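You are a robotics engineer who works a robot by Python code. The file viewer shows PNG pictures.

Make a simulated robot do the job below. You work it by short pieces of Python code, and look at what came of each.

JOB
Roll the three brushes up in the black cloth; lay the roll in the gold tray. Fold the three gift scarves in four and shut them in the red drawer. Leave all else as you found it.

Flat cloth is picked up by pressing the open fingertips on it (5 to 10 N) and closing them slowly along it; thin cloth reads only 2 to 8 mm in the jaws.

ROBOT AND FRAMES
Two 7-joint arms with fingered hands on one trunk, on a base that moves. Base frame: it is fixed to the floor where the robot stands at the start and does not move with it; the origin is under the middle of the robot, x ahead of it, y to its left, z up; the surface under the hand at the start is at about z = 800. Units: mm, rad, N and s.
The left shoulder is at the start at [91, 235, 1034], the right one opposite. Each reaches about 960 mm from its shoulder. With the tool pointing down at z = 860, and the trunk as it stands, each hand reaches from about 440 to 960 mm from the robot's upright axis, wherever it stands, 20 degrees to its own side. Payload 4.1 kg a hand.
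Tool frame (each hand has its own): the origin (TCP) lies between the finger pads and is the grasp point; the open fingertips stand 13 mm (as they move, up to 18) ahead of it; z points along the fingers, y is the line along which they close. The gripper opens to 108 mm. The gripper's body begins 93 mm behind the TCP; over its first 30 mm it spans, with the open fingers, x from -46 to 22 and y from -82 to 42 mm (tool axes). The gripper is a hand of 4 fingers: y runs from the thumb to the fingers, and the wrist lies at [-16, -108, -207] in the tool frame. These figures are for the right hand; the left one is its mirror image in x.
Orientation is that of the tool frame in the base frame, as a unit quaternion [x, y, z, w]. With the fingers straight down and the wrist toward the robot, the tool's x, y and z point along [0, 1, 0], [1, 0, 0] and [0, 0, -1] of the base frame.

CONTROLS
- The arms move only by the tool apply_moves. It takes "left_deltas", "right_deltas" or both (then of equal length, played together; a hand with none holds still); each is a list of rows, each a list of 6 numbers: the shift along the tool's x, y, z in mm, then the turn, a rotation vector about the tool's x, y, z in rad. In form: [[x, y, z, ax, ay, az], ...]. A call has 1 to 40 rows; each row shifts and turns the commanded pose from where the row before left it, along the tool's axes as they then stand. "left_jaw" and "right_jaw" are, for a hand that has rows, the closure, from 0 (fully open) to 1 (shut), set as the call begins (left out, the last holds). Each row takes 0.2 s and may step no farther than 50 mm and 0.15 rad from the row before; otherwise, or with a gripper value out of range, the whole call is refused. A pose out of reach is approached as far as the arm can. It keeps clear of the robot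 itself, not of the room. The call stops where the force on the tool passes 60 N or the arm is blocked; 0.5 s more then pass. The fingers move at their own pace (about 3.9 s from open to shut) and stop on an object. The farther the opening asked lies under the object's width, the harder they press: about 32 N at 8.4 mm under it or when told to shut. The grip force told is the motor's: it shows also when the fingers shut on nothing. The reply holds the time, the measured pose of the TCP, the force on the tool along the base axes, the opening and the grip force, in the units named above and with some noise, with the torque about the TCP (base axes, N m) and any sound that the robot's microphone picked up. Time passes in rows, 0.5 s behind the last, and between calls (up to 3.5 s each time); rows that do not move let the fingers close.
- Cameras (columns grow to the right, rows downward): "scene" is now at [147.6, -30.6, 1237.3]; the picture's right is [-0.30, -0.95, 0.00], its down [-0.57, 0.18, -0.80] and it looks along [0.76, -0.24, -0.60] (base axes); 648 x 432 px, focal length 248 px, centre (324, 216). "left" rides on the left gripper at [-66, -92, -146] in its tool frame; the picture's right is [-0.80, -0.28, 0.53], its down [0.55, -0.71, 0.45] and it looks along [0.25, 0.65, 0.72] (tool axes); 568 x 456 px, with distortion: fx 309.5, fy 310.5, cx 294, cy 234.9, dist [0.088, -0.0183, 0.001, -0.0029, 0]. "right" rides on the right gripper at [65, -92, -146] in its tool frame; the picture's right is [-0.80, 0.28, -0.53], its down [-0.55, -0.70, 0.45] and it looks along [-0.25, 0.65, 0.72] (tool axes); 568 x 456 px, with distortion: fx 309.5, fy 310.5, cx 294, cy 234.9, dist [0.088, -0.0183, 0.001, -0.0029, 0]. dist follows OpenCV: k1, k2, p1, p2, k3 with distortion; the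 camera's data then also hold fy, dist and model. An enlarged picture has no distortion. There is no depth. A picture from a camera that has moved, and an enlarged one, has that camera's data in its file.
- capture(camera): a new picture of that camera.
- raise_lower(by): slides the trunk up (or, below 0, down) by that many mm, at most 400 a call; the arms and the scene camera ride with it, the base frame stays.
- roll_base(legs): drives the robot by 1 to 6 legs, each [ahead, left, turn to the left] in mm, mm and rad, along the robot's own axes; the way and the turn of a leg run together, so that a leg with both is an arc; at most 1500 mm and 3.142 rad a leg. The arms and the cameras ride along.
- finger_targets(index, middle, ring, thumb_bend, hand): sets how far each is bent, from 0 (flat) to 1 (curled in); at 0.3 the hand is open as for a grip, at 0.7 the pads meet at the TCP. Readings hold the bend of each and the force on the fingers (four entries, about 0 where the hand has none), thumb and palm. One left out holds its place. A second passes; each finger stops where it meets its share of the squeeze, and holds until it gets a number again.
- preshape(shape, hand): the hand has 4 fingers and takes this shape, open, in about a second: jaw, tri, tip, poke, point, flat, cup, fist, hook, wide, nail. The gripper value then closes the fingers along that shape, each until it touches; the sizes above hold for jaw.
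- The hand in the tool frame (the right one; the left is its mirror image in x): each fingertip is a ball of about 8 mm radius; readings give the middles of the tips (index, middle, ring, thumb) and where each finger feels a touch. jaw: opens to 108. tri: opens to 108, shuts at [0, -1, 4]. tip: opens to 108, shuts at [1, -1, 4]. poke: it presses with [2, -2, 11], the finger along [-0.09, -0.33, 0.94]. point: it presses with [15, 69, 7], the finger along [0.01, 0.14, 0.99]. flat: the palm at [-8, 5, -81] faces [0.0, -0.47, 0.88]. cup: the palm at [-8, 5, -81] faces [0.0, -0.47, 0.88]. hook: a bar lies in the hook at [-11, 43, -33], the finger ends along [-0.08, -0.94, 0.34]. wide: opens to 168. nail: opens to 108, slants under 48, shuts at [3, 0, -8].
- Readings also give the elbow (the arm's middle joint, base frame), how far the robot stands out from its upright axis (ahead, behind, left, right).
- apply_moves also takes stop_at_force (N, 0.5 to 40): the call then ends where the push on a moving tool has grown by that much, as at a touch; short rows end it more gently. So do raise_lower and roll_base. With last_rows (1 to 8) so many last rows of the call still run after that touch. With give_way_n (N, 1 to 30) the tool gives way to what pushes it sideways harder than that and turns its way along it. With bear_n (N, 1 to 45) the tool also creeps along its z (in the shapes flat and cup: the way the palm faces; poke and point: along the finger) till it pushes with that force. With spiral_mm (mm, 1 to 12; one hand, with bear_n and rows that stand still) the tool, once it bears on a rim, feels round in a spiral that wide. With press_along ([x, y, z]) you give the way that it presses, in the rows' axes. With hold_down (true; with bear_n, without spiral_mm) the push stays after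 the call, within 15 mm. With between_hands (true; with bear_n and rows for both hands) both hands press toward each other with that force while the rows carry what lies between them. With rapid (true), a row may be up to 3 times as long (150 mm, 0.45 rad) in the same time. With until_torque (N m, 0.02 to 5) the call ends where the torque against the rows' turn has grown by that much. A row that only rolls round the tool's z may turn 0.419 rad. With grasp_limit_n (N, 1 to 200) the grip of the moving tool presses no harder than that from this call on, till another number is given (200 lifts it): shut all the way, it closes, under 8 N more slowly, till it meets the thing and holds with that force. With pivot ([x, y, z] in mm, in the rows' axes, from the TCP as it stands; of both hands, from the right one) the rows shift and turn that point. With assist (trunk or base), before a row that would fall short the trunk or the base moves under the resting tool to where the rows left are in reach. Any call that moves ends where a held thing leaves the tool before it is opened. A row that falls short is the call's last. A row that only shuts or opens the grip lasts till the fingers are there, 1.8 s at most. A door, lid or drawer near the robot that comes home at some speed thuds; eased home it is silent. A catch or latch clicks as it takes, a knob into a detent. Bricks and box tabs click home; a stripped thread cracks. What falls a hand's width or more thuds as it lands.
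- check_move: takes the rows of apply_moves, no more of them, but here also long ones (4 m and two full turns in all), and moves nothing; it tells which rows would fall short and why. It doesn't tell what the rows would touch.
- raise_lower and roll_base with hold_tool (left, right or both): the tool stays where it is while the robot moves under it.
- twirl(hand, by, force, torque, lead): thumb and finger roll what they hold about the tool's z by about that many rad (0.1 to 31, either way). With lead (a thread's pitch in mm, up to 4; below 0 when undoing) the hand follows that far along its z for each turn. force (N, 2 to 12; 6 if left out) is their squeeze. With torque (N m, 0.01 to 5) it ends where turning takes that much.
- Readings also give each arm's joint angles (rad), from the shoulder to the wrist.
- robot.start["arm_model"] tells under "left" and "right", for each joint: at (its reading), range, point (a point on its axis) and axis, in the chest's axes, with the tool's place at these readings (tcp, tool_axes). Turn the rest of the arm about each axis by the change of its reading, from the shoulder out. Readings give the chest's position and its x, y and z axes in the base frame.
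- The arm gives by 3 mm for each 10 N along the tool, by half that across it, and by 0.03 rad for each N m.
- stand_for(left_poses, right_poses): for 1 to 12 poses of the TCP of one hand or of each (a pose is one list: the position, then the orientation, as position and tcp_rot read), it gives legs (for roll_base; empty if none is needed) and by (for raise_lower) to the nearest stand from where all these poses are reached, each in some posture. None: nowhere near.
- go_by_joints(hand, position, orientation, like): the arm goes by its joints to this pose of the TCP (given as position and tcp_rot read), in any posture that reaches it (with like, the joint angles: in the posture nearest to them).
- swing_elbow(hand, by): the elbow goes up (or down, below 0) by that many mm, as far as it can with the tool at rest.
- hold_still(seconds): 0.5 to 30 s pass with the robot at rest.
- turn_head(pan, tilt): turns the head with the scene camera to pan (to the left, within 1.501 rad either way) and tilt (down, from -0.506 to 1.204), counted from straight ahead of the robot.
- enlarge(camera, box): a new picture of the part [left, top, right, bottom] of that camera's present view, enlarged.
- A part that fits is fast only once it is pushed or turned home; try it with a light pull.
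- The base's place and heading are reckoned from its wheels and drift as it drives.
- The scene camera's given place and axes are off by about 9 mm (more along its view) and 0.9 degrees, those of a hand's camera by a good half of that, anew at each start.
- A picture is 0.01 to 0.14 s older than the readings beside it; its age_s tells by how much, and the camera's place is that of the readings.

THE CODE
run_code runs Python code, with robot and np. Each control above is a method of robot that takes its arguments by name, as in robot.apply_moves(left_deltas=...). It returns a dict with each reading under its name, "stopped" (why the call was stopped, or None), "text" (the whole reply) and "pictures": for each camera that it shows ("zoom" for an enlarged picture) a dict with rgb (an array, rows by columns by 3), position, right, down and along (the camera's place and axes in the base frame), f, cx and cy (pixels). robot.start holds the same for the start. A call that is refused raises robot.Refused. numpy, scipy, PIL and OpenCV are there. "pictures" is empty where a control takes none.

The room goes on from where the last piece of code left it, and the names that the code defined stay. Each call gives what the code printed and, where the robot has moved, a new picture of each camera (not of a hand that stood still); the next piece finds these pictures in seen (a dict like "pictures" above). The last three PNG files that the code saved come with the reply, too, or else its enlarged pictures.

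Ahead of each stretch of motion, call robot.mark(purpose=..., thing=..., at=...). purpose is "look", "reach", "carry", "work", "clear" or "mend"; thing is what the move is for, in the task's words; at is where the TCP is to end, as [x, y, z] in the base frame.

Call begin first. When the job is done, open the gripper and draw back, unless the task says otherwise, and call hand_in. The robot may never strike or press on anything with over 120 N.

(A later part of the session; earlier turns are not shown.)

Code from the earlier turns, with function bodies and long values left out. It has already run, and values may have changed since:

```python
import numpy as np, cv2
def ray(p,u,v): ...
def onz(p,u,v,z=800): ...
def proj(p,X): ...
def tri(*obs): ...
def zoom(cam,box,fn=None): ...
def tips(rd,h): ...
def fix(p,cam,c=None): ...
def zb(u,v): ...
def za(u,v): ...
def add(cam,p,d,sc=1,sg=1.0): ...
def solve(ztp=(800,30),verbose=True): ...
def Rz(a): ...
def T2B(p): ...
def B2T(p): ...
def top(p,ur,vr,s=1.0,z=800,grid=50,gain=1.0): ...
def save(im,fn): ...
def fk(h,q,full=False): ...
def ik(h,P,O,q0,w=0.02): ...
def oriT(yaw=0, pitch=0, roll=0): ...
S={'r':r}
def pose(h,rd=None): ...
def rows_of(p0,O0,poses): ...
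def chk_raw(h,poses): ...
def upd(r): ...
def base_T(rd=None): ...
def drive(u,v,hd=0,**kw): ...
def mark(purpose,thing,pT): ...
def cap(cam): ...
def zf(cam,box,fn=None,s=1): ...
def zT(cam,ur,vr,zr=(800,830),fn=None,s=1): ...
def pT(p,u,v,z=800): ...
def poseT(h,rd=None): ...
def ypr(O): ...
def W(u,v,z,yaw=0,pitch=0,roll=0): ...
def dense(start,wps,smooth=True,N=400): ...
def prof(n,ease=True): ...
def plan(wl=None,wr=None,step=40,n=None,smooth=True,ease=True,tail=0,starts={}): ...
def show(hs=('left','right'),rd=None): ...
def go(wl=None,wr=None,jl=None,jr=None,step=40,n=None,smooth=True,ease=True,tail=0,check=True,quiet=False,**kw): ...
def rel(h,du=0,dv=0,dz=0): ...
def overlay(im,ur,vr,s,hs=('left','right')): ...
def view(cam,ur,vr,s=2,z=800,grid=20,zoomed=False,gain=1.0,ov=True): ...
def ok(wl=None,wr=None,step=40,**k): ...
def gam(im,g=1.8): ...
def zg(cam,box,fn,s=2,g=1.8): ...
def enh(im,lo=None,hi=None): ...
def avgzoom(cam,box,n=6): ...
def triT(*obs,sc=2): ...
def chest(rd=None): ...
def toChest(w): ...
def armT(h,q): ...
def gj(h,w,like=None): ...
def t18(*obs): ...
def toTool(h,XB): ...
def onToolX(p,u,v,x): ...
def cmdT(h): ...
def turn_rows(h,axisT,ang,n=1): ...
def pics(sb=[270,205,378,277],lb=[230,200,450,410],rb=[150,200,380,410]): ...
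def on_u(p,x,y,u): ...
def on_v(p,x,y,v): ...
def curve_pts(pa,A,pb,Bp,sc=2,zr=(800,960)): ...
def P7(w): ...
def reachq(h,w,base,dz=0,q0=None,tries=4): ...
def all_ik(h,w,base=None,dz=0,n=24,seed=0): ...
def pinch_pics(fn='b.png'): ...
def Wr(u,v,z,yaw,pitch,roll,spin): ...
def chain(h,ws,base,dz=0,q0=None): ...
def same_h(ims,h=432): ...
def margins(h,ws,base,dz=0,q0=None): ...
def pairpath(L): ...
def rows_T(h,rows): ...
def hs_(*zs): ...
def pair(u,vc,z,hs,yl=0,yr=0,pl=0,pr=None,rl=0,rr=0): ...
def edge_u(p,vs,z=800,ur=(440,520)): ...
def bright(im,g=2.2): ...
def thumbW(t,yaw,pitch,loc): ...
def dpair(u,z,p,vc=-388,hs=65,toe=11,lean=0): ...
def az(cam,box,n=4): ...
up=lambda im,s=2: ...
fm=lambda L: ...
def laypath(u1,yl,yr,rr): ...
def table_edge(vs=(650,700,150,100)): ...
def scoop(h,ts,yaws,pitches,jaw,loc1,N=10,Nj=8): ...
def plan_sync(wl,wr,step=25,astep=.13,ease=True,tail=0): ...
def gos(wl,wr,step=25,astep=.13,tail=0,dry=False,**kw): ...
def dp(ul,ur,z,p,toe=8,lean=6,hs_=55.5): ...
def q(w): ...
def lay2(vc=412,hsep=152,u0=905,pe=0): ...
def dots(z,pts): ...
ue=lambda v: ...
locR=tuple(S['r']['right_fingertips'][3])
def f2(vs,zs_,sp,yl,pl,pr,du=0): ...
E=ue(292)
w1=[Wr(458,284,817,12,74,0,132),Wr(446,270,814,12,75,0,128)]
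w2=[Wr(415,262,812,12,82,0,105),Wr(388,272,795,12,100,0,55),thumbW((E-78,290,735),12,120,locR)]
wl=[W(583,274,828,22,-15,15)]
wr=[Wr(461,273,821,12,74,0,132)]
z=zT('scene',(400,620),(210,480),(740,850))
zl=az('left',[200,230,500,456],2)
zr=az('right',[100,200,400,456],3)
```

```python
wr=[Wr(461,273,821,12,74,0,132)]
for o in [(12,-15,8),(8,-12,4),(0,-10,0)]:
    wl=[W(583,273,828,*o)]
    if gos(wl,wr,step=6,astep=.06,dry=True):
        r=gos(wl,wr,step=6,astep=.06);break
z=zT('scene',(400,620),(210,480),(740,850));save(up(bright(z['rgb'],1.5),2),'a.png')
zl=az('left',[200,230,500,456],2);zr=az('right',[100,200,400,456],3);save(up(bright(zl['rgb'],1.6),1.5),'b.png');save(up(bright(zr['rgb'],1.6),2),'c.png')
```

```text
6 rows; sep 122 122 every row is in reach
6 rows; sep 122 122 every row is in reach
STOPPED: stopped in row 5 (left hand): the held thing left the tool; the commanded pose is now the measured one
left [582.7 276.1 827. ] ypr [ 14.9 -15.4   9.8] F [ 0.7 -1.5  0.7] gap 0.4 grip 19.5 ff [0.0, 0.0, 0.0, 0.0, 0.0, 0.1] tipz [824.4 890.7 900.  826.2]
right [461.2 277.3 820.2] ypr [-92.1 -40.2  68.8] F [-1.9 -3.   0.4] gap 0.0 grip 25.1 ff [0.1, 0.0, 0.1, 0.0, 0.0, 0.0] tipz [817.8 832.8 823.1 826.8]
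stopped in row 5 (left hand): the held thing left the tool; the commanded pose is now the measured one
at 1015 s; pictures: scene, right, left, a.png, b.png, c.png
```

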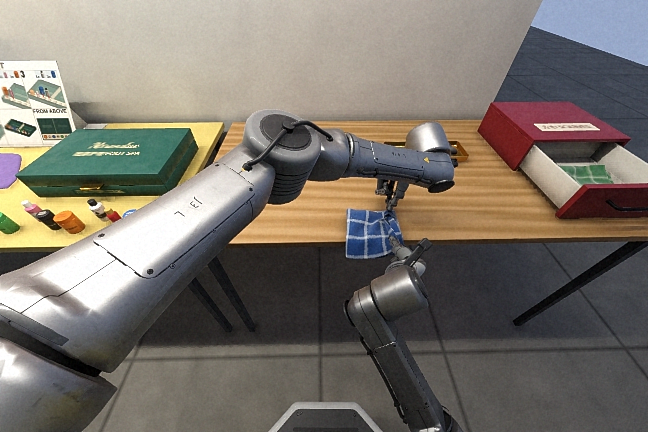

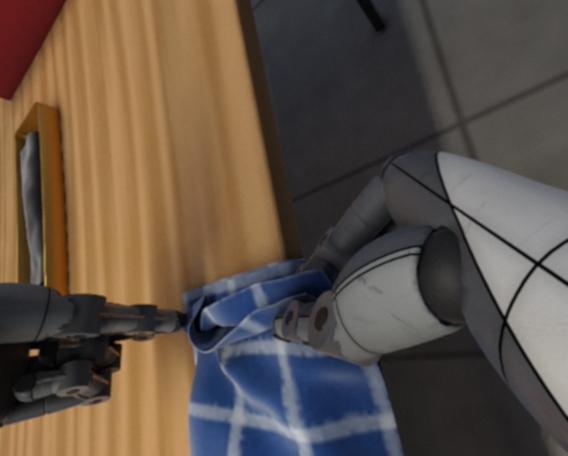

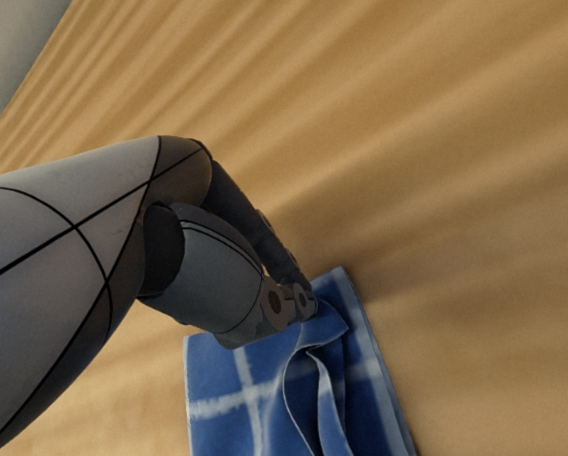

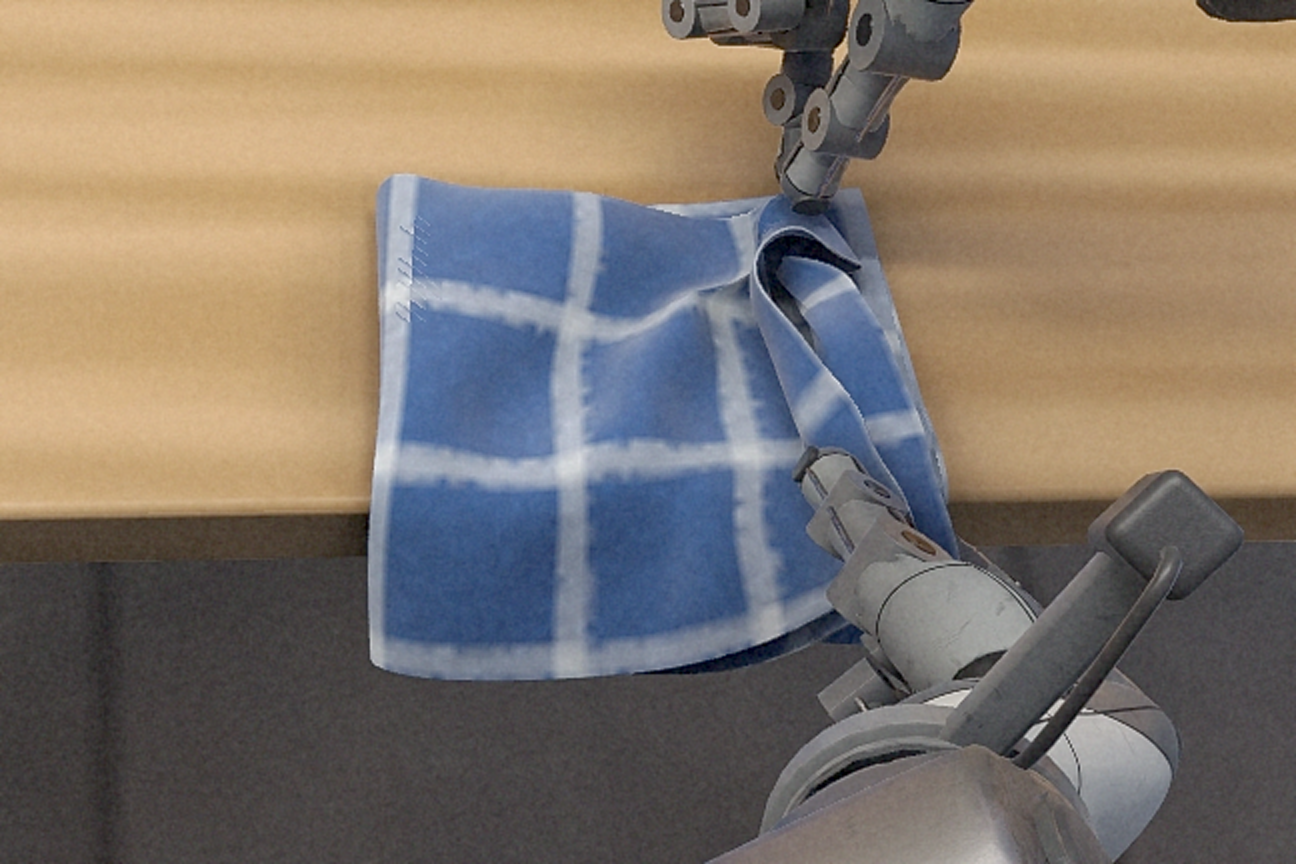

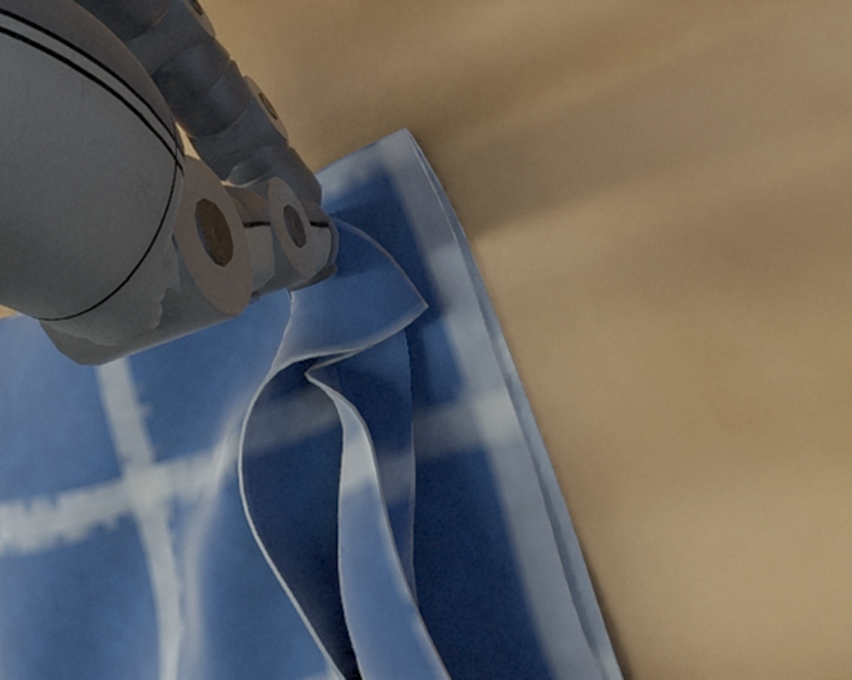

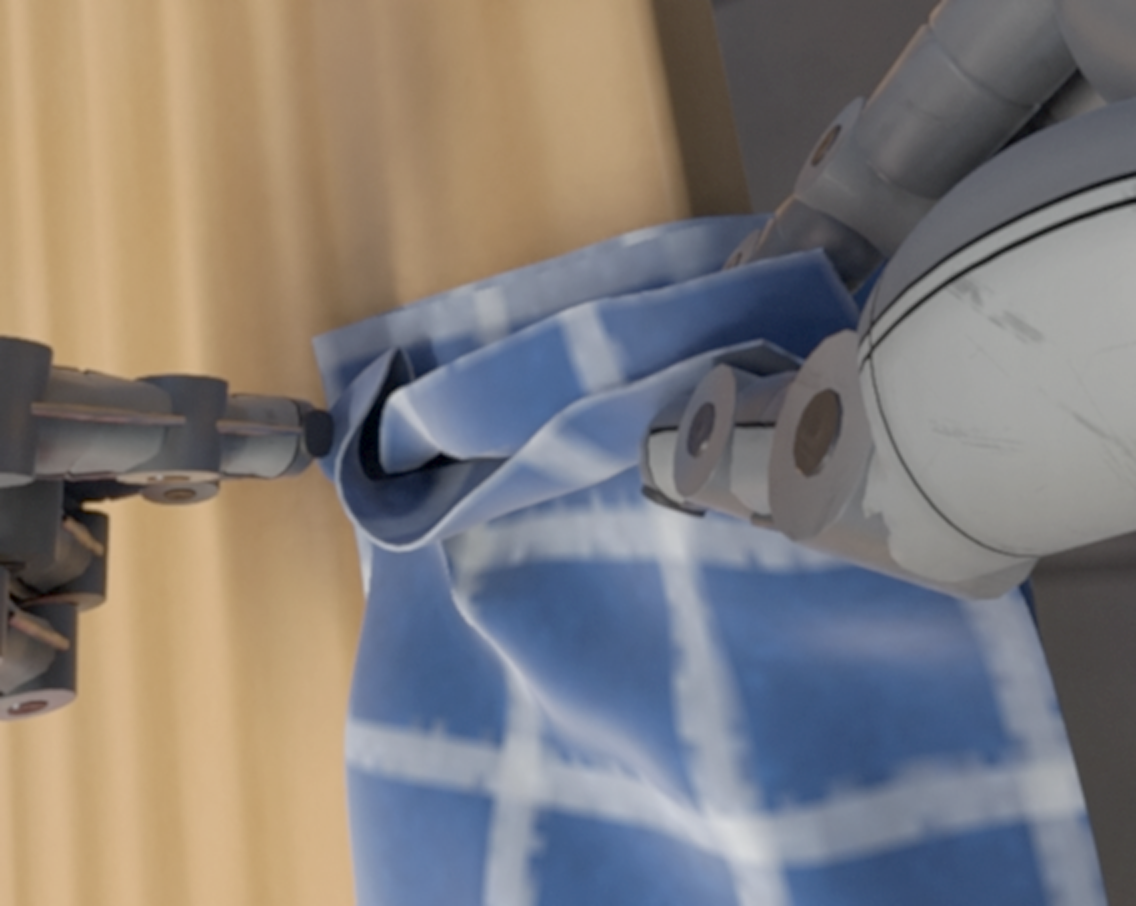

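```python
zl=az('left',[270,250,400,400],4);save(up(bright(zl['rgb'],1.7),2),'b.png')
print('tip',triT((z,861,266),(zr,398,347)))
print('2nd V',triT((z,781,258),(zr,385,400)))
print('arch',triT((z,752,270),(zr,398,550)))
print('lower corner',triT((z,860,188),(zr,313,340)))
print('2nd edge stripe',triT((z,852,280),(zr,410,385)),triT((z,915,412),(zr,575,307)))
print(np.round(B2T(tips(S['r'],'left')),1)[[0,3]],S['r']['left_fingertips'])
zs=az('scene',[372,200,412,240],4);save(up(bright(zs['rgb'],1.5),2),'a.png')
```

```text
tip (array([551.1, 261.1, 813.9]), [0.7, 0.7])
2nd V (array([574.9, 273.9, 796.7]), [3.8, 3.8])
arch (array([531.1, 298.7, 833.7]), [0.5, 0.5])
lower corner (array([584.7, 254.8, 811.7]), [0.8, 0.8])
2nd edge stripe (array([534.4, 269.5, 825.4]), [1.3, 1.3]) (array([483.5, 262.7, 829.7]), [1.1, 1.1])
[[583.2 274.  824.4]
 [574.8 272.7 826.2]] [[-2.5, 0.6, 2.1], [8.9, -2.4, -64.8], [27.1, -4.3, -71.0], [-1.8, -8.0, 2.8]]
at 1015 s; pictures: b.png, a.png
```

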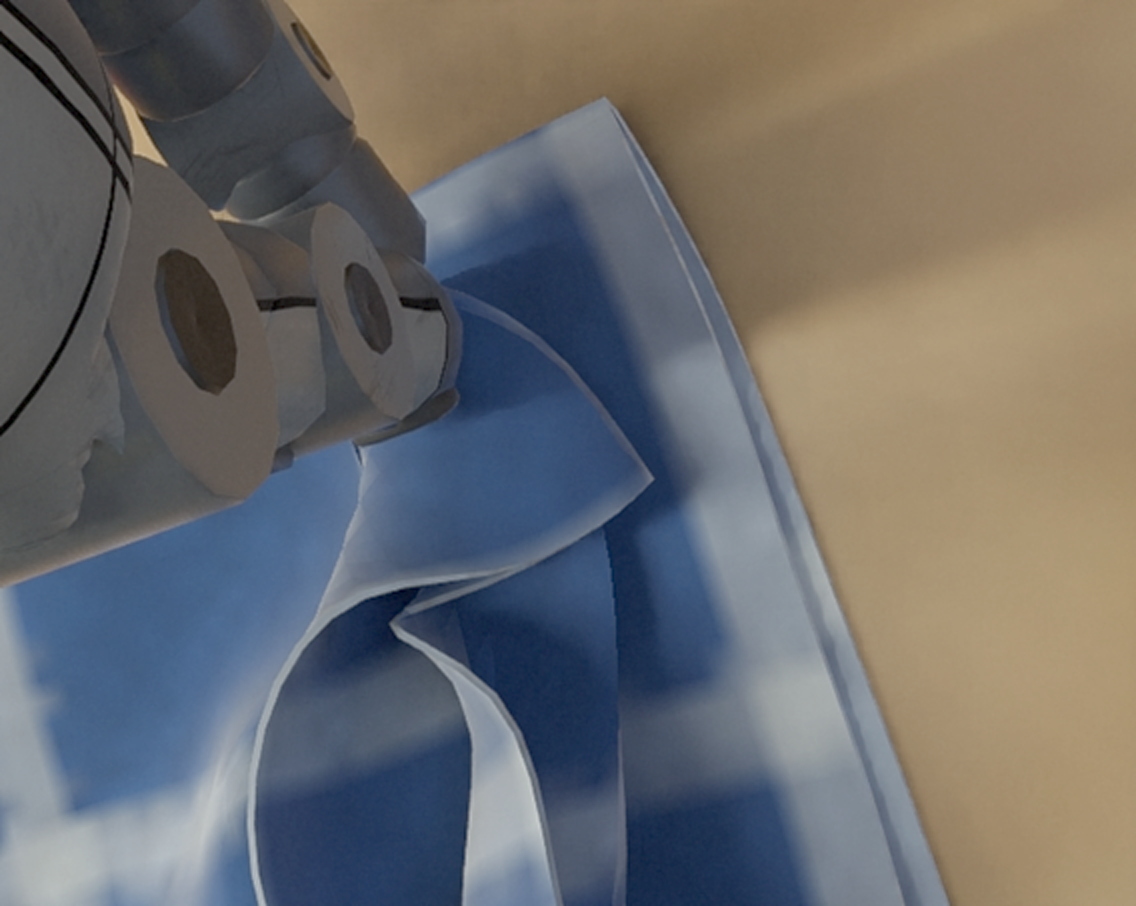

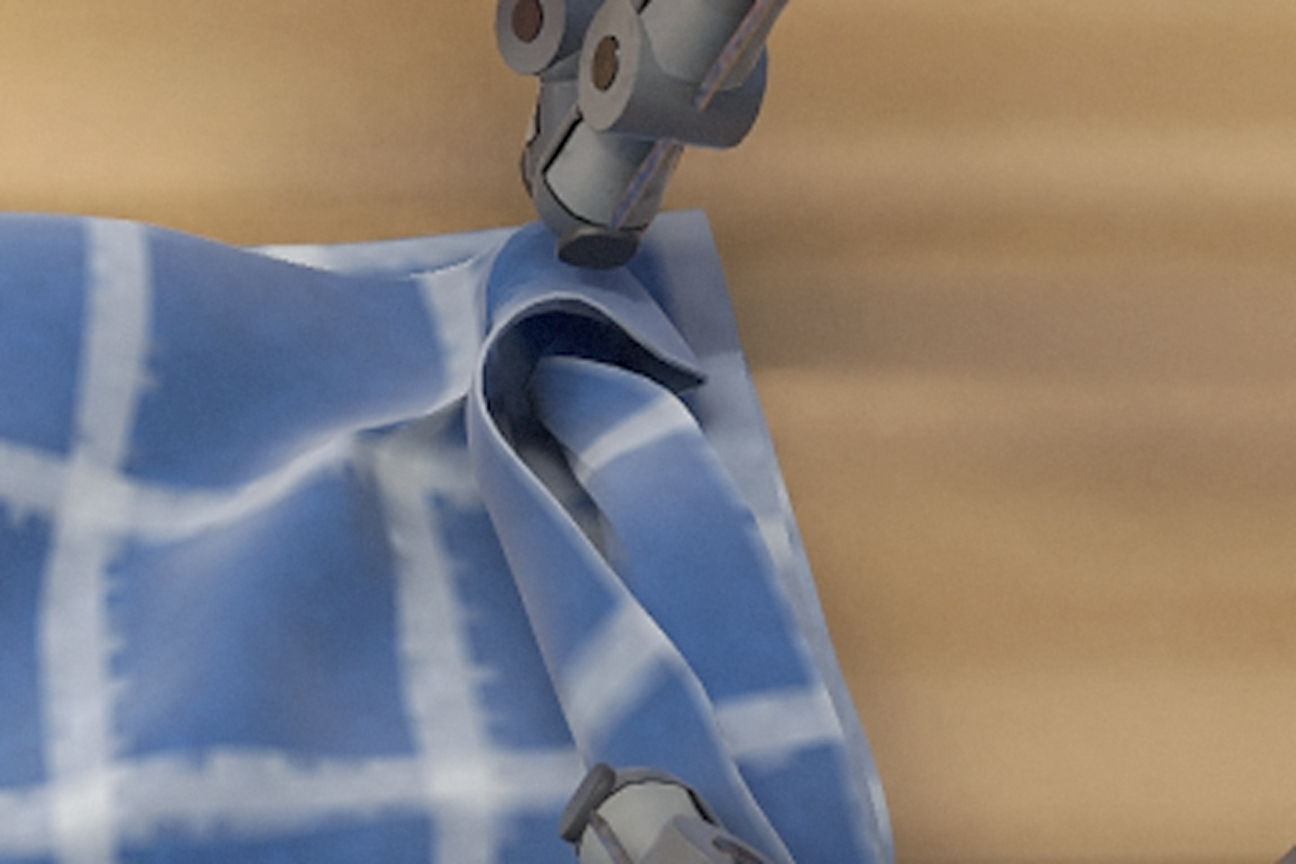

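```python
mark('mend','blue scarf, smooth the bent corner',(583,262,818))
wl=[W(580,270,840,8,-12,4),W(566,265,842,2,-8,0),W(560,265,830,0,-6,0),W(560,265.5,818,0,-6,0)]
wl2=[W(572,264,817.5,0,-6,0),W(585,261,817.5,0,-6,0)]
print(ok(wl=wl+wl2,step=12))
if ok(wl=wl+wl2,step=12)[0]:
    r=go(wl=wl,step=14);r=go(wl=wl2,step=7)
zs=az('scene',[340,195,420,265],3);save(up(bright(zs['rgb'],1.5),2),'a.png')
zl=az('left',[220,230,450,456],2);save(up(bright(zl['rgb'],1.6),1.5),'b.png')
```

```text
(True, 'every row is in reach')
left [559.4 265.6 817.9] ypr [-0.2 -6.1  0.1] F [-0.3 -1.2 -0.5] gap 0.0 grip 25.3 ff [0.0, 0.1, 0.0, 0.0, 0.1, 0.1] tipz [813.3 878.9 887.1 816.7]
left [585.2 261.  817.9] ypr [ 0.3 -5.8  0.1] F [-1.3 -2.   1.3] gap 0.0 grip 25.1 ff [0.0, 0.0, 0.0, 0.0, 0.1, 0.0] tipz [813.2 881.1 889.5 817. ]
at 1019 s; pictures: scene, left, a.png, b.png
```

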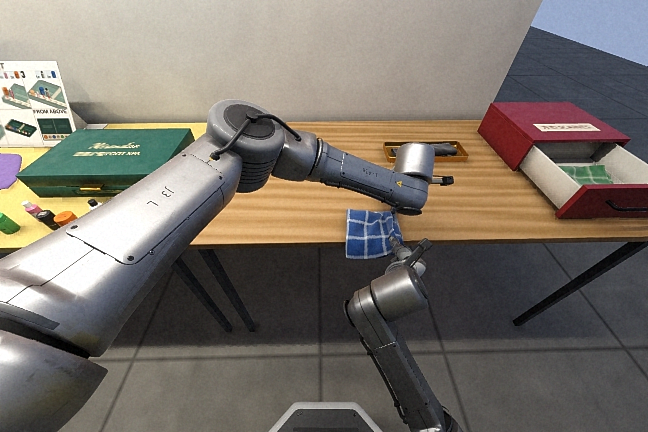

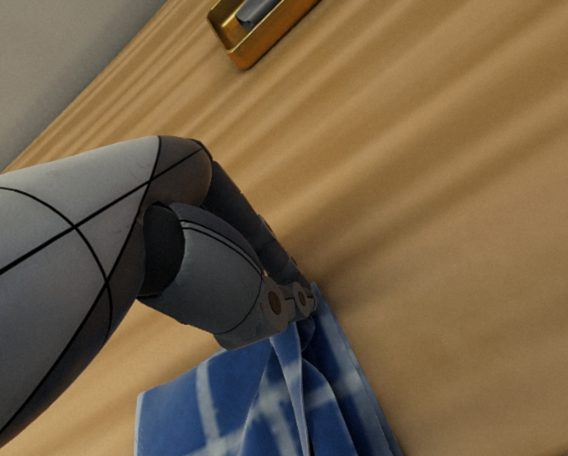

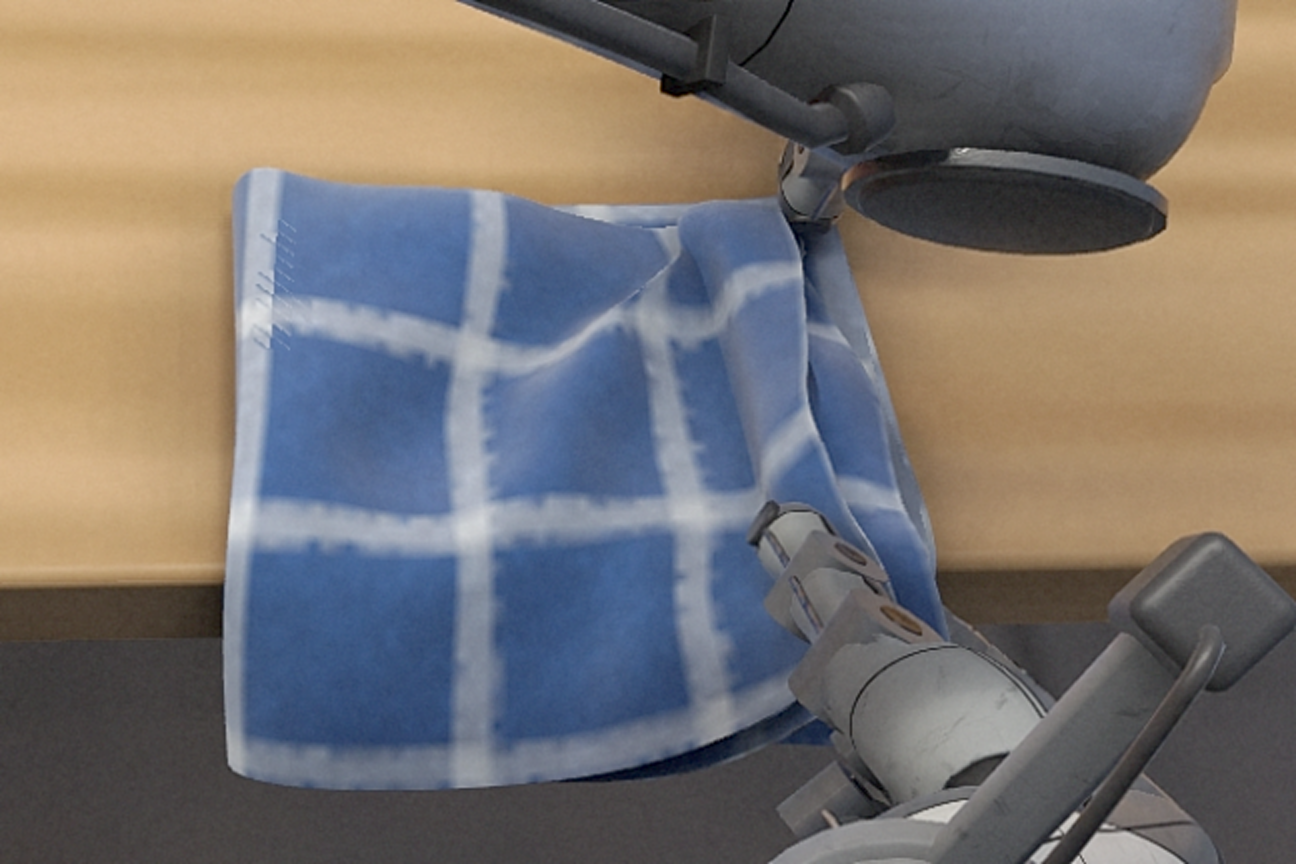

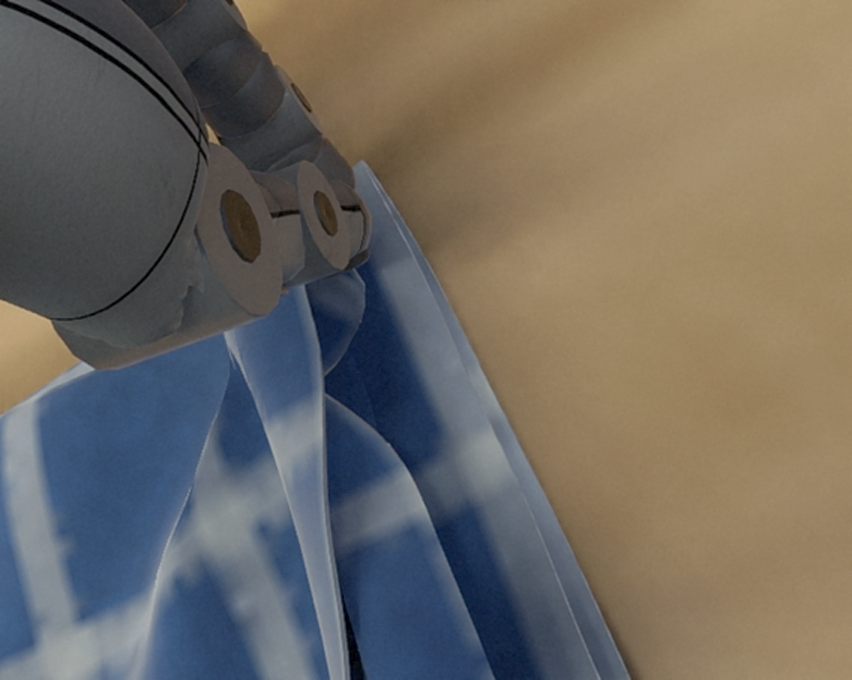

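```python
E=ue(272)
w1=[Wr(458,270,819,12,74,0,132),Wr(446,256,815,12,74,0,126)]
for pe,ye in [(118,12),(114,14),(110,14)]:
    w2=[Wr(420,252,816,12,70,0,90),Wr(402,258,815,12,74,0,30),Wr(396,268,795,12,96,0,4),thumbW((E-66,272,735),ye,pe,locR)]
    chain('right',w1+w2+[thumbW((E+8,272,745),ye,pe,locR)],base_T()[:2]);print(pe,ye,ok(wr=w1+w2,step=30))
```

```text
r [458. 270. 819.] e=0.0 m=0.18(j7) [-0.05  0.06 -0.57  2.17 -0.69 -1.49  2.82] elb [ -1. 210. 758.]
   r [446. 256. 815.] e=0.0 m=0.20(j7) [-0.09  0.13 -0.6   2.18 -0.74 -1.44  2.81] elb [-18. 186. 759.]
   r [420. 252. 816.] e=0.0 m=0.35(j7) [-0.12  0.36 -0.77  2.11 -1.06 -1.36  2.65] elb [-35. 103. 776.]
   r [402. 258. 815.] e=0.0 m=0.45(j7) [-0.03  0.75 -0.95  1.91 -1.62 -1.2   2.55] elb [ -1. -25. 843.]
   r [396. 268. 795.] e=0.0 m=0.37(j6) [ 0.28  0.78 -1.3   1.51 -1.94 -1.64  2.59] elb [104. -25. 864.]
   r [393. 271. 765.] e=0.0 m=0.05(j6) [ 0.28  0.52 -1.1   1.01 -2.24 -1.96  2.81] elb [116.  57. 815.]
   r [467. 271. 775.] e=0.0 m=0.08(j7) [ 0.39  0.46 -1.05  0.83 -2.18 -1.92  2.93] elb [161.  83. 821.]
118 12 (True, 'every row is in reach')
   r [458. 270. 819.] e=0.0 m=0.18(j7) [-0.05  0.06 -0.57  2.17 -0.69 -1.49  2.82] elb [ -1. 210. 758.]
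   r [446. 256. 815.] e=0.0 m=0.20(j7) [-0.09  0.13 -0.6   2.18 -0.74 -1.44  2.81] elb [-18. 186. 759.]
   r [420. 252. 816.] e=0.0 m=0.35(j7) [-0.12  0.36 -0.77  2.11 -1.06 -1.36  2.65] elb [-35. 103. 776.]
   r [402. 258. 815.] e=0.0 m=0.45(j7) [-0.03  0.75 -0.95  1.91 -1.62 -1.2   2.55] elb [ -1. -25. 843.]
   r [396. 268. 795.] e=0.0 m=0.37(j6) [ 0.28  0.78 -1.3   1.51 -1.94 -1.64  2.59] elb [104. -25. 864.]
   r [395. 271. 766.] e=0.0 m=0.08(j6) [ 0.32  0.58 -1.22  1.08 -2.14 -1.93  2.78] elb [126.  38. 828.]
   r [469. 271. 776.] e=0.0 m=0.11(j7) [ 0.42  0.52 -1.17  0.92 -2.09 -1.88  2.89] elb [166.  62. 834.]
114 14 (True, 'every row is in reach')
   r [458. 270. 819.] e=0.0 m=0.18(j7) [-0.05  0.06 -0.57  2.17 -0.69 -1.49  2.82] elb [ -1. 210. 758.]
   r [446. 256. 815.] e=0.0 m=0.20(j7) [-0.09  0.13 -0.6   2.18 -0.74 -1.44  2.81] elb [-18. 186. 759.]
   r [420. 252. 816.] e=0.0 m=0.35(j7) [-0.12  0.36 -0.77  2.11 -1.06 -1.36  2.65] elb [-35. 103. 776.]
   r [402. 258. 815.] e=0.0 m=0.45(j7) [-0.03  0.75 -0.95  1.91 -1.62 -1.2   2.55] elb [ -1. -25. 843.]
   r [396. 268. 795.] e=0.0 m=0.37(j6) [ 0.28  0.78 -1.3   1.51 -1.94 -1.64  2.59] elb [104. -25. 864.]
   r [397. 272. 767.] e=0.0 m=0.13(j6) [ 0.33  0.62 -1.28  1.15 -2.08 -1.88  2.73] elb [128.  24. 837.]
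   r [471. 272. 777.] e=0.0 m=0.16(j7) [ 0.43  0.57 -1.24  1.   -2.02 -1.82  2.84] elb [166.  46. 843.]
110 14 (True, 'every row is in reach')
at 1019 s; pictures: scene
```

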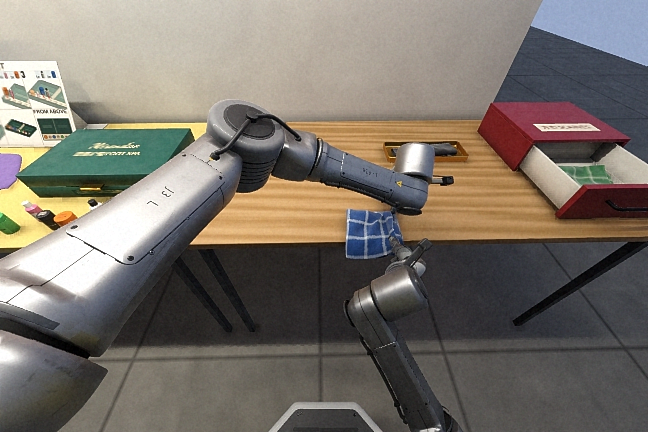

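```python
w2=[Wr(414,248,816,12,70,0,92),Wr(396,256,815,12,74,0,30),Wr(392,268,795,12,96,0,4),thumbW((E-68,274,735),14,114,locR)]
print(ok(wr=w1+w2,step=30))
if ok(wr=w1+w2,step=30)[0]:
    mark('clear','blue scarf, near corner',(446,256,815))
    r=go(wr=w1,jr=.72,n=5)
    mark('reach','blue scarf, four layers at the right corner',w2[-1][0])
    r=go(wr=w2,jr=.49,step=36)
z=zT('scene',(400,620),(210,480),(740,850));save(up(bright(z['rgb'],1.5),2),'a.png')
zl=az('left',[200,230,500,456],2);zr=az('right',[100,260,400,456],4);save(up(bright(zl['rgb'],1.6),1.5),'b.png');save(up(bright(zr['rgb'],2.2),2),'c.png')
```

```text
(True, 'every row is in reach')
right [446.  255.8 815. ] ypr [-89.3 -34.5  70.6] F [-4.  -4.2  1.6] gap 32.8 grip 0.0 ff [0.1, 0.0, 0.0, 0.0, 0.1, 0.0] tipz [800.8 824.1 814.8 826.9]
right [392.4 272.9 765.7] ypr [-165.8   66.   179.7] F [-1.9 -4.4  1.6] gap 53.7 grip 0.2 ff [0.0, 0.0, 0.1, 0.0, 0.0, 0.0] tipz [799.5 741.2 734.9 735. ]
at 1026 s; pictures: scene, right, a.png, b.png, c.png
```

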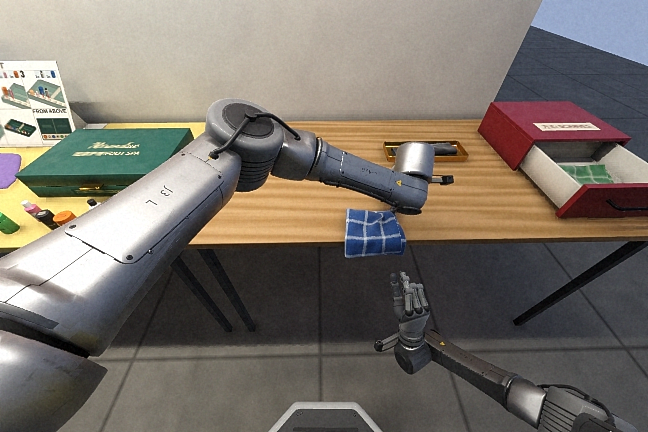

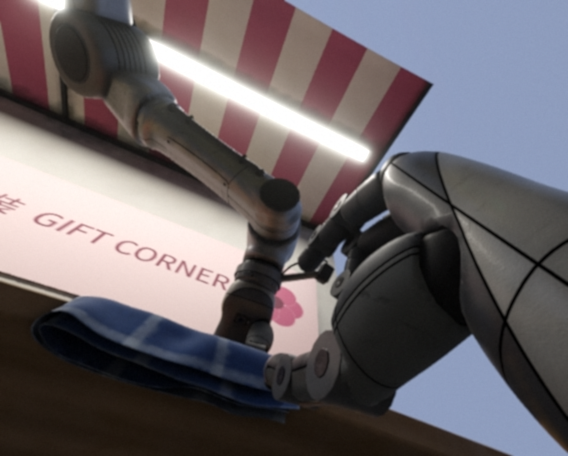

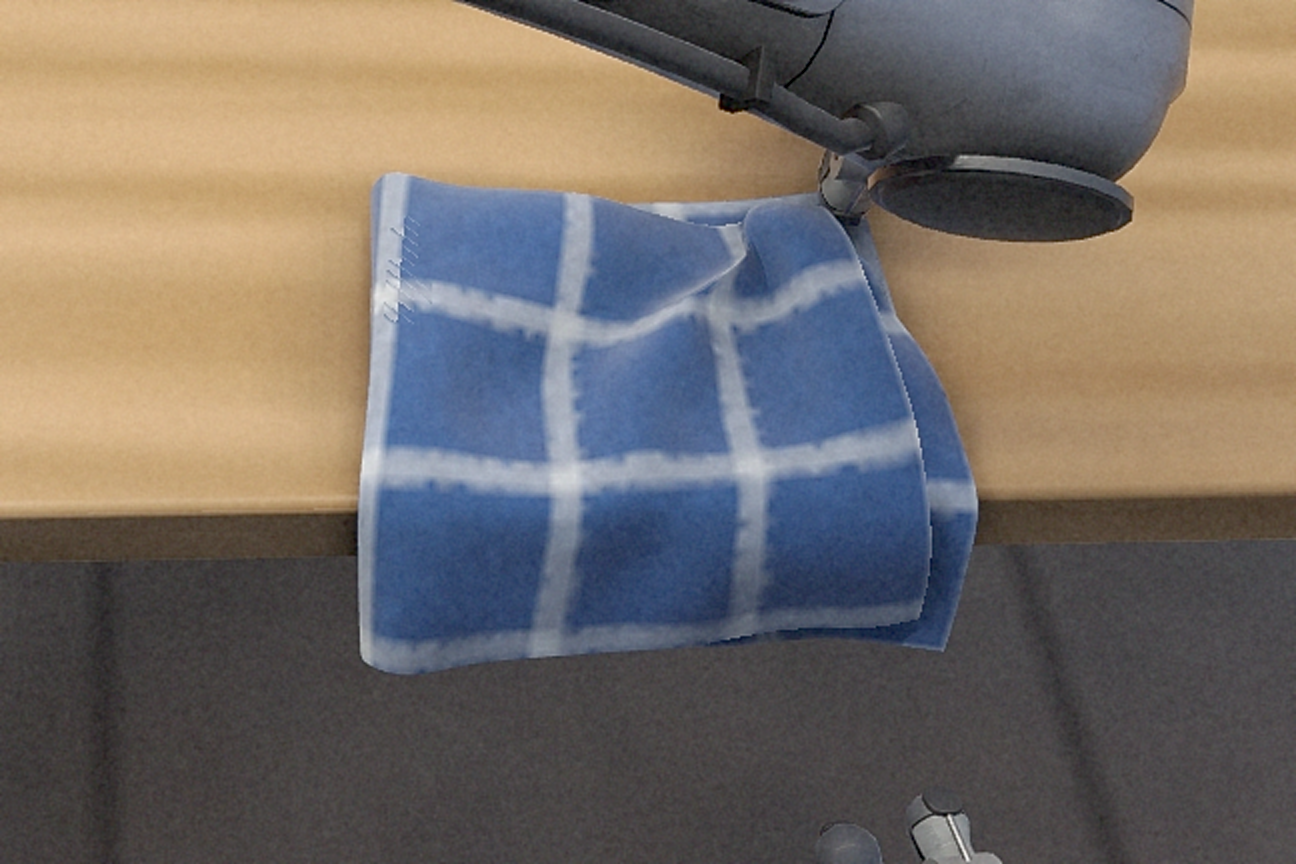

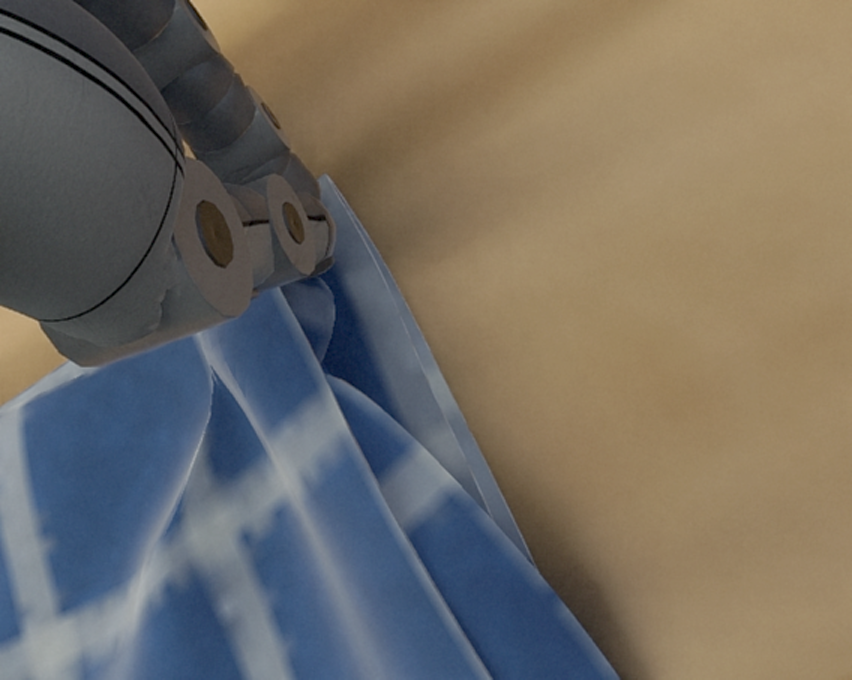

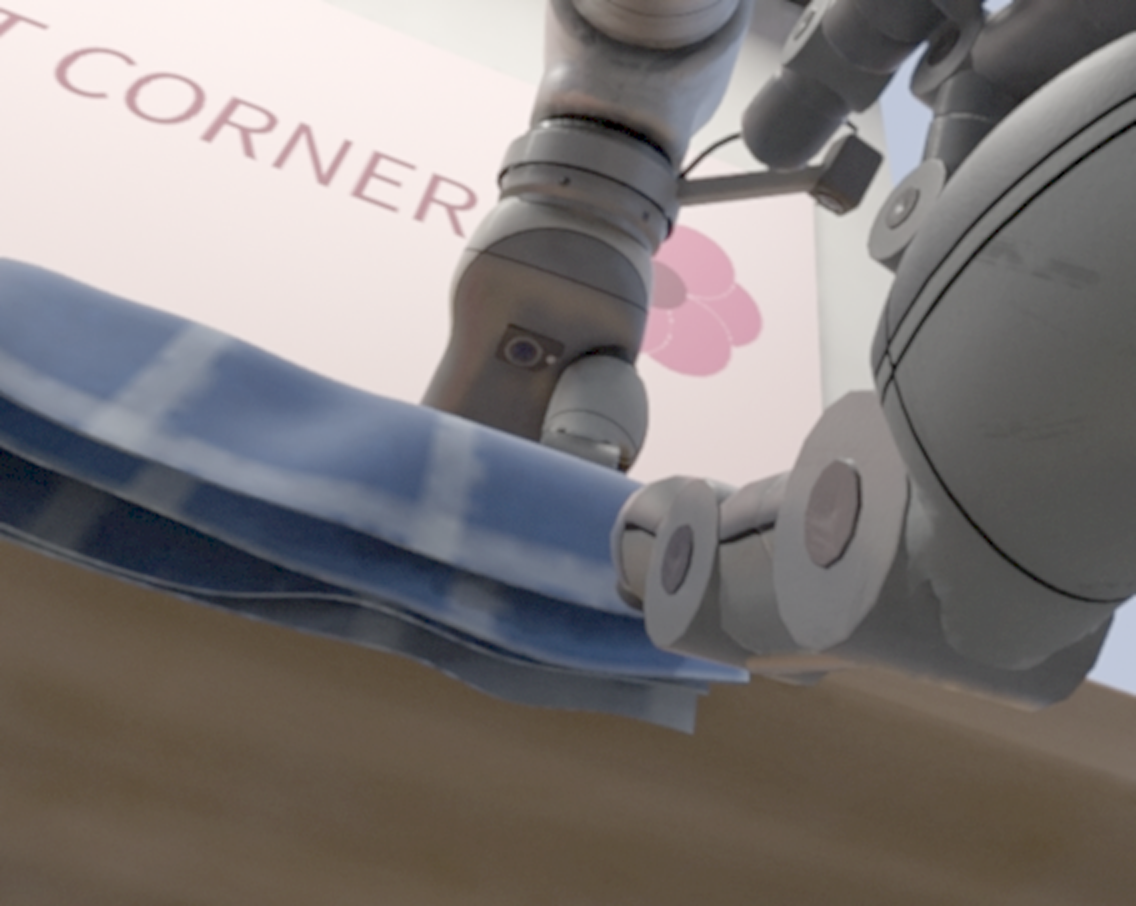

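```python
c2=triT((z,945,650),(zr,749,682));print('2nd corner',c2)
print('top hem at stripe',triT((z,742,636),(zr,443,562)))
for nm,px in [('3rd',(708,692)),('4th',(694,732)),('4th hem',(520,705)),('4th hem2',(600,712))]:
    print(nm,[np.round(on_u(zr,px[0]/2,px[1]/2,u),1) for u in (466,473)])
print('top corner',[np.round(on_u(z,460,309,u),1) for u in (450,458,465)],'top edge at table',np.round(pT(z,459,220,822),1))
print('fold near',np.round(on_u(z,183,330,440),1),E)
```

```text
2nd corner (array([461.4, 241. , 753.2]), [0.0, 0.0])
top hem at stripe (array([462.3, 297.6, 758.1]), [0.8, 0.8])
3rd [array([466. , 246.6, 752.4]), array([473. , 244. , 757.3])]
4th [array([466. , 248.7, 744.9]), array([473. , 246.1, 749.5])]
4th hem [array([466. , 278.3, 740.9]), array([473. , 276.9, 745.4])]
4th hem2 [array([466. , 265.1, 743.6]), array([473. , 263.2, 748.2])]
top corner [array([450. , 257.5, 785. ]), array([458. , 253.3, 773.5]), array([465. , 249.6, 763.4])] top edge at table [481. 260. 822.]
fold near [440.  405.4 778.6] 477.4727616926505
at 1026 s; pictures: none, as the robot has not moved
```

```python
vS=272;E=ue(vS);loc2=(-3.5,-39,2.2)
pts=[(E-25,vS,728,114),(E+4,vS,729,114),(E+12,vS,742,114),(E+10,vS,758,113),(E-3,vS,760,111),(E-12,vS,769,108),(E-13,vS,785,105)]
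wr=[thumbW(p[:3],14,p[3],loc2) for p in pts]
print(ok(wr=wr,step=10))
mark('work','blue scarf, scoop the four layers',wr[-1][0])
r=go(wr=wr,jr=.42,step=10)
print(np.round(B2T(tips(r,'right')),1)[[0,3]],r['right_fingertips'])
zr=az('right',[100,260,400,456],4);zs=az('scene',[335,195,430,285],3)
save(up(bright(zr['rgb'],2.2),2),'a.png');save(up(bright(zs['rgb'],1.6),1.5),'b.png')
zl=az('left',[200,300,568,456],2);save(up(bright(zl['rgb'],1.6),1.5),'c.png')
```

```text
(True, 'every row is in reach')
right [452.6 272.5 822.1] ypr [-166.9   75.  -179.2] F [-3.7 -3.6  0.4] gap 62.3 grip 0.1 ff [0.0, 0.0, 0.0, 0.0, 0.1, 0.0] tipz [861.5 805.  800.  784.6]
[[446.5 271.5 861.5]
 [466.4 271.7 784.6]] [[0.4, 39.7, 4.2], [-9.2, -4.2, -50.7], [-26.5, -6.9, -60.1], [-3.9, -39.7, 3.1]]
at 1031 s; pictures: scene, right, a.png, b.png, c.png
```

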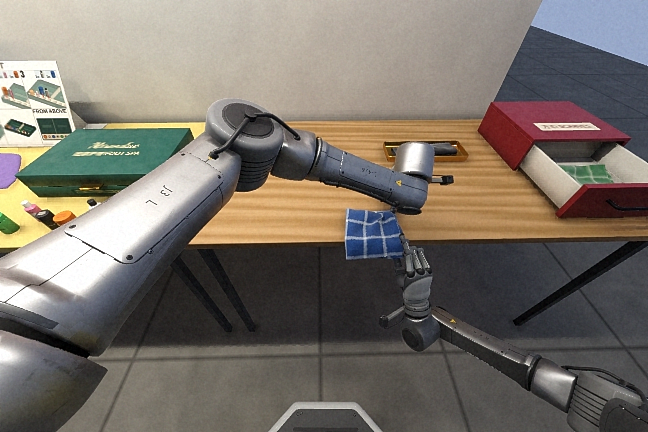

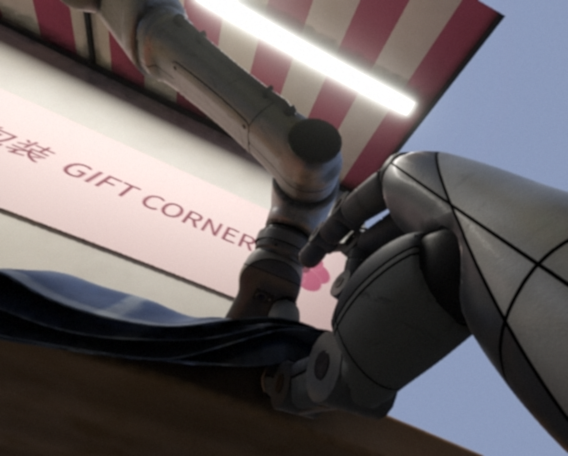

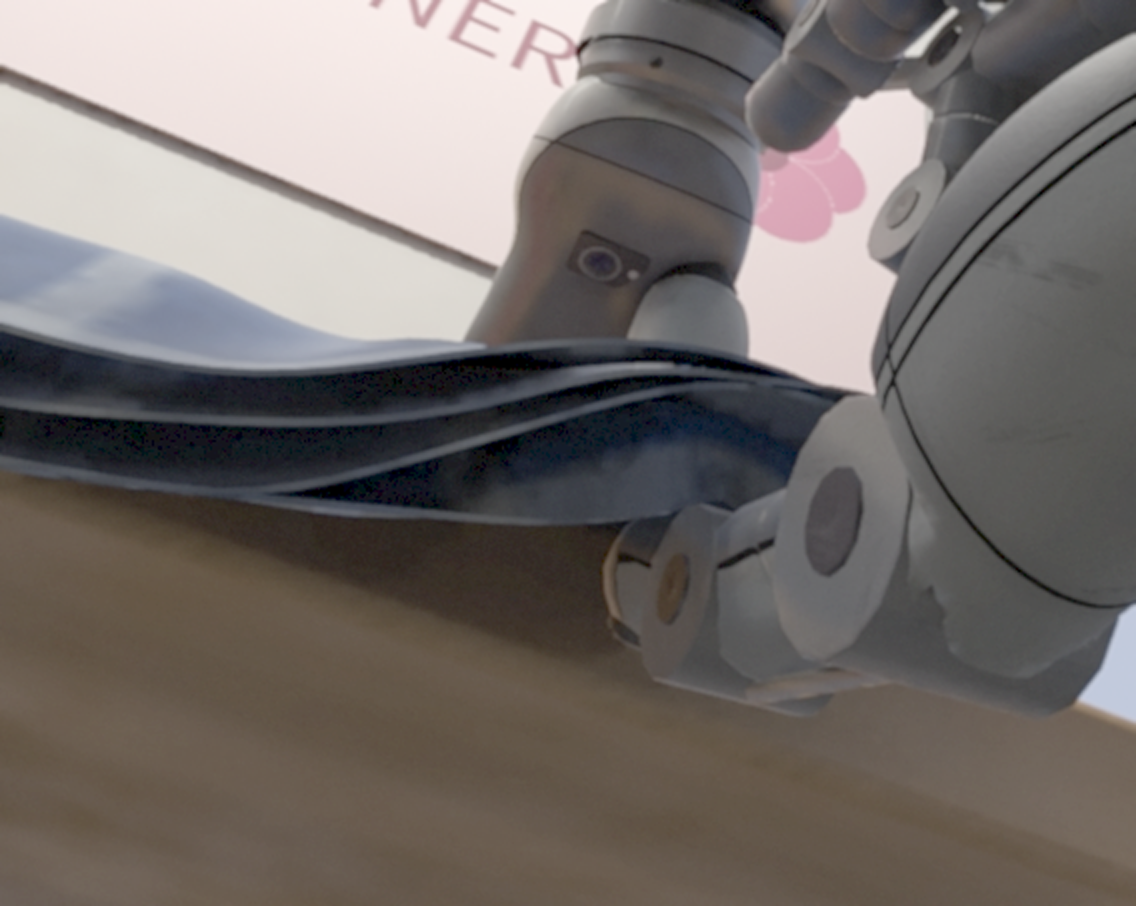

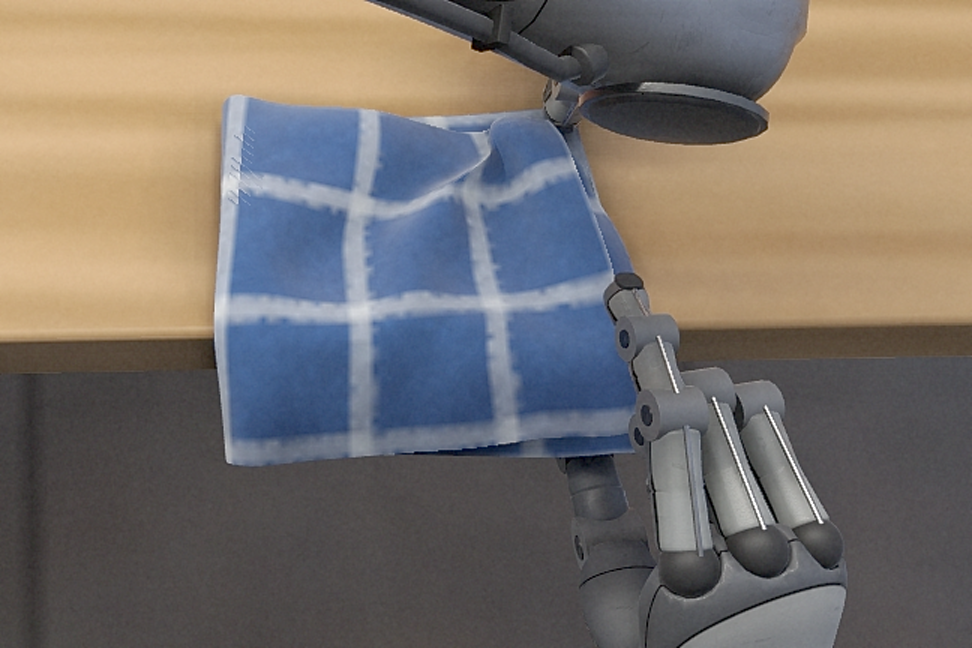

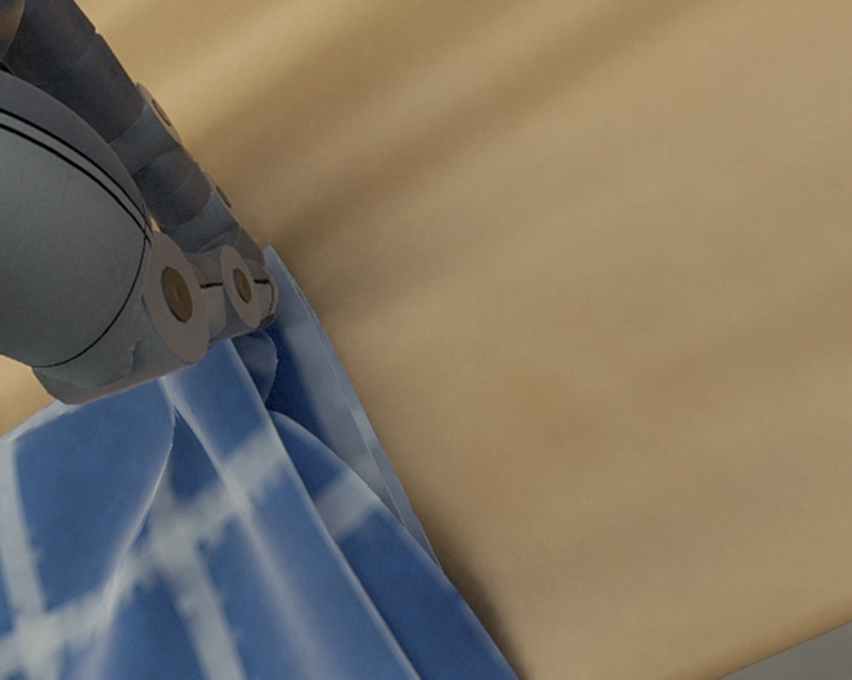

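```python
locR2=tuple(S['r']['right_fingertips'][3])
wr=[thumbW((E-20,vS,787),14,103,locR2),thumbW((E-27,vS,794),13,99,locR2)]
r=go(wr=wr,step=7)
zr=az('right',[100,260,400,456],4)
save(up(bright(zr['rgb'],2.2),2),'a.png')
```

```text
right [440.4 273.8 832.8] ypr [-167.3   81.  -179.6] F [-1.9 -3.4  1.1] gap 62.3 grip 0.0 ff [0.0, 0.0, 0.1, 0.0, 0.0, 0.0] tipz [872.7 820.8 816.7 794.1]
at 1033 s; pictures: scene, right, a.png
```

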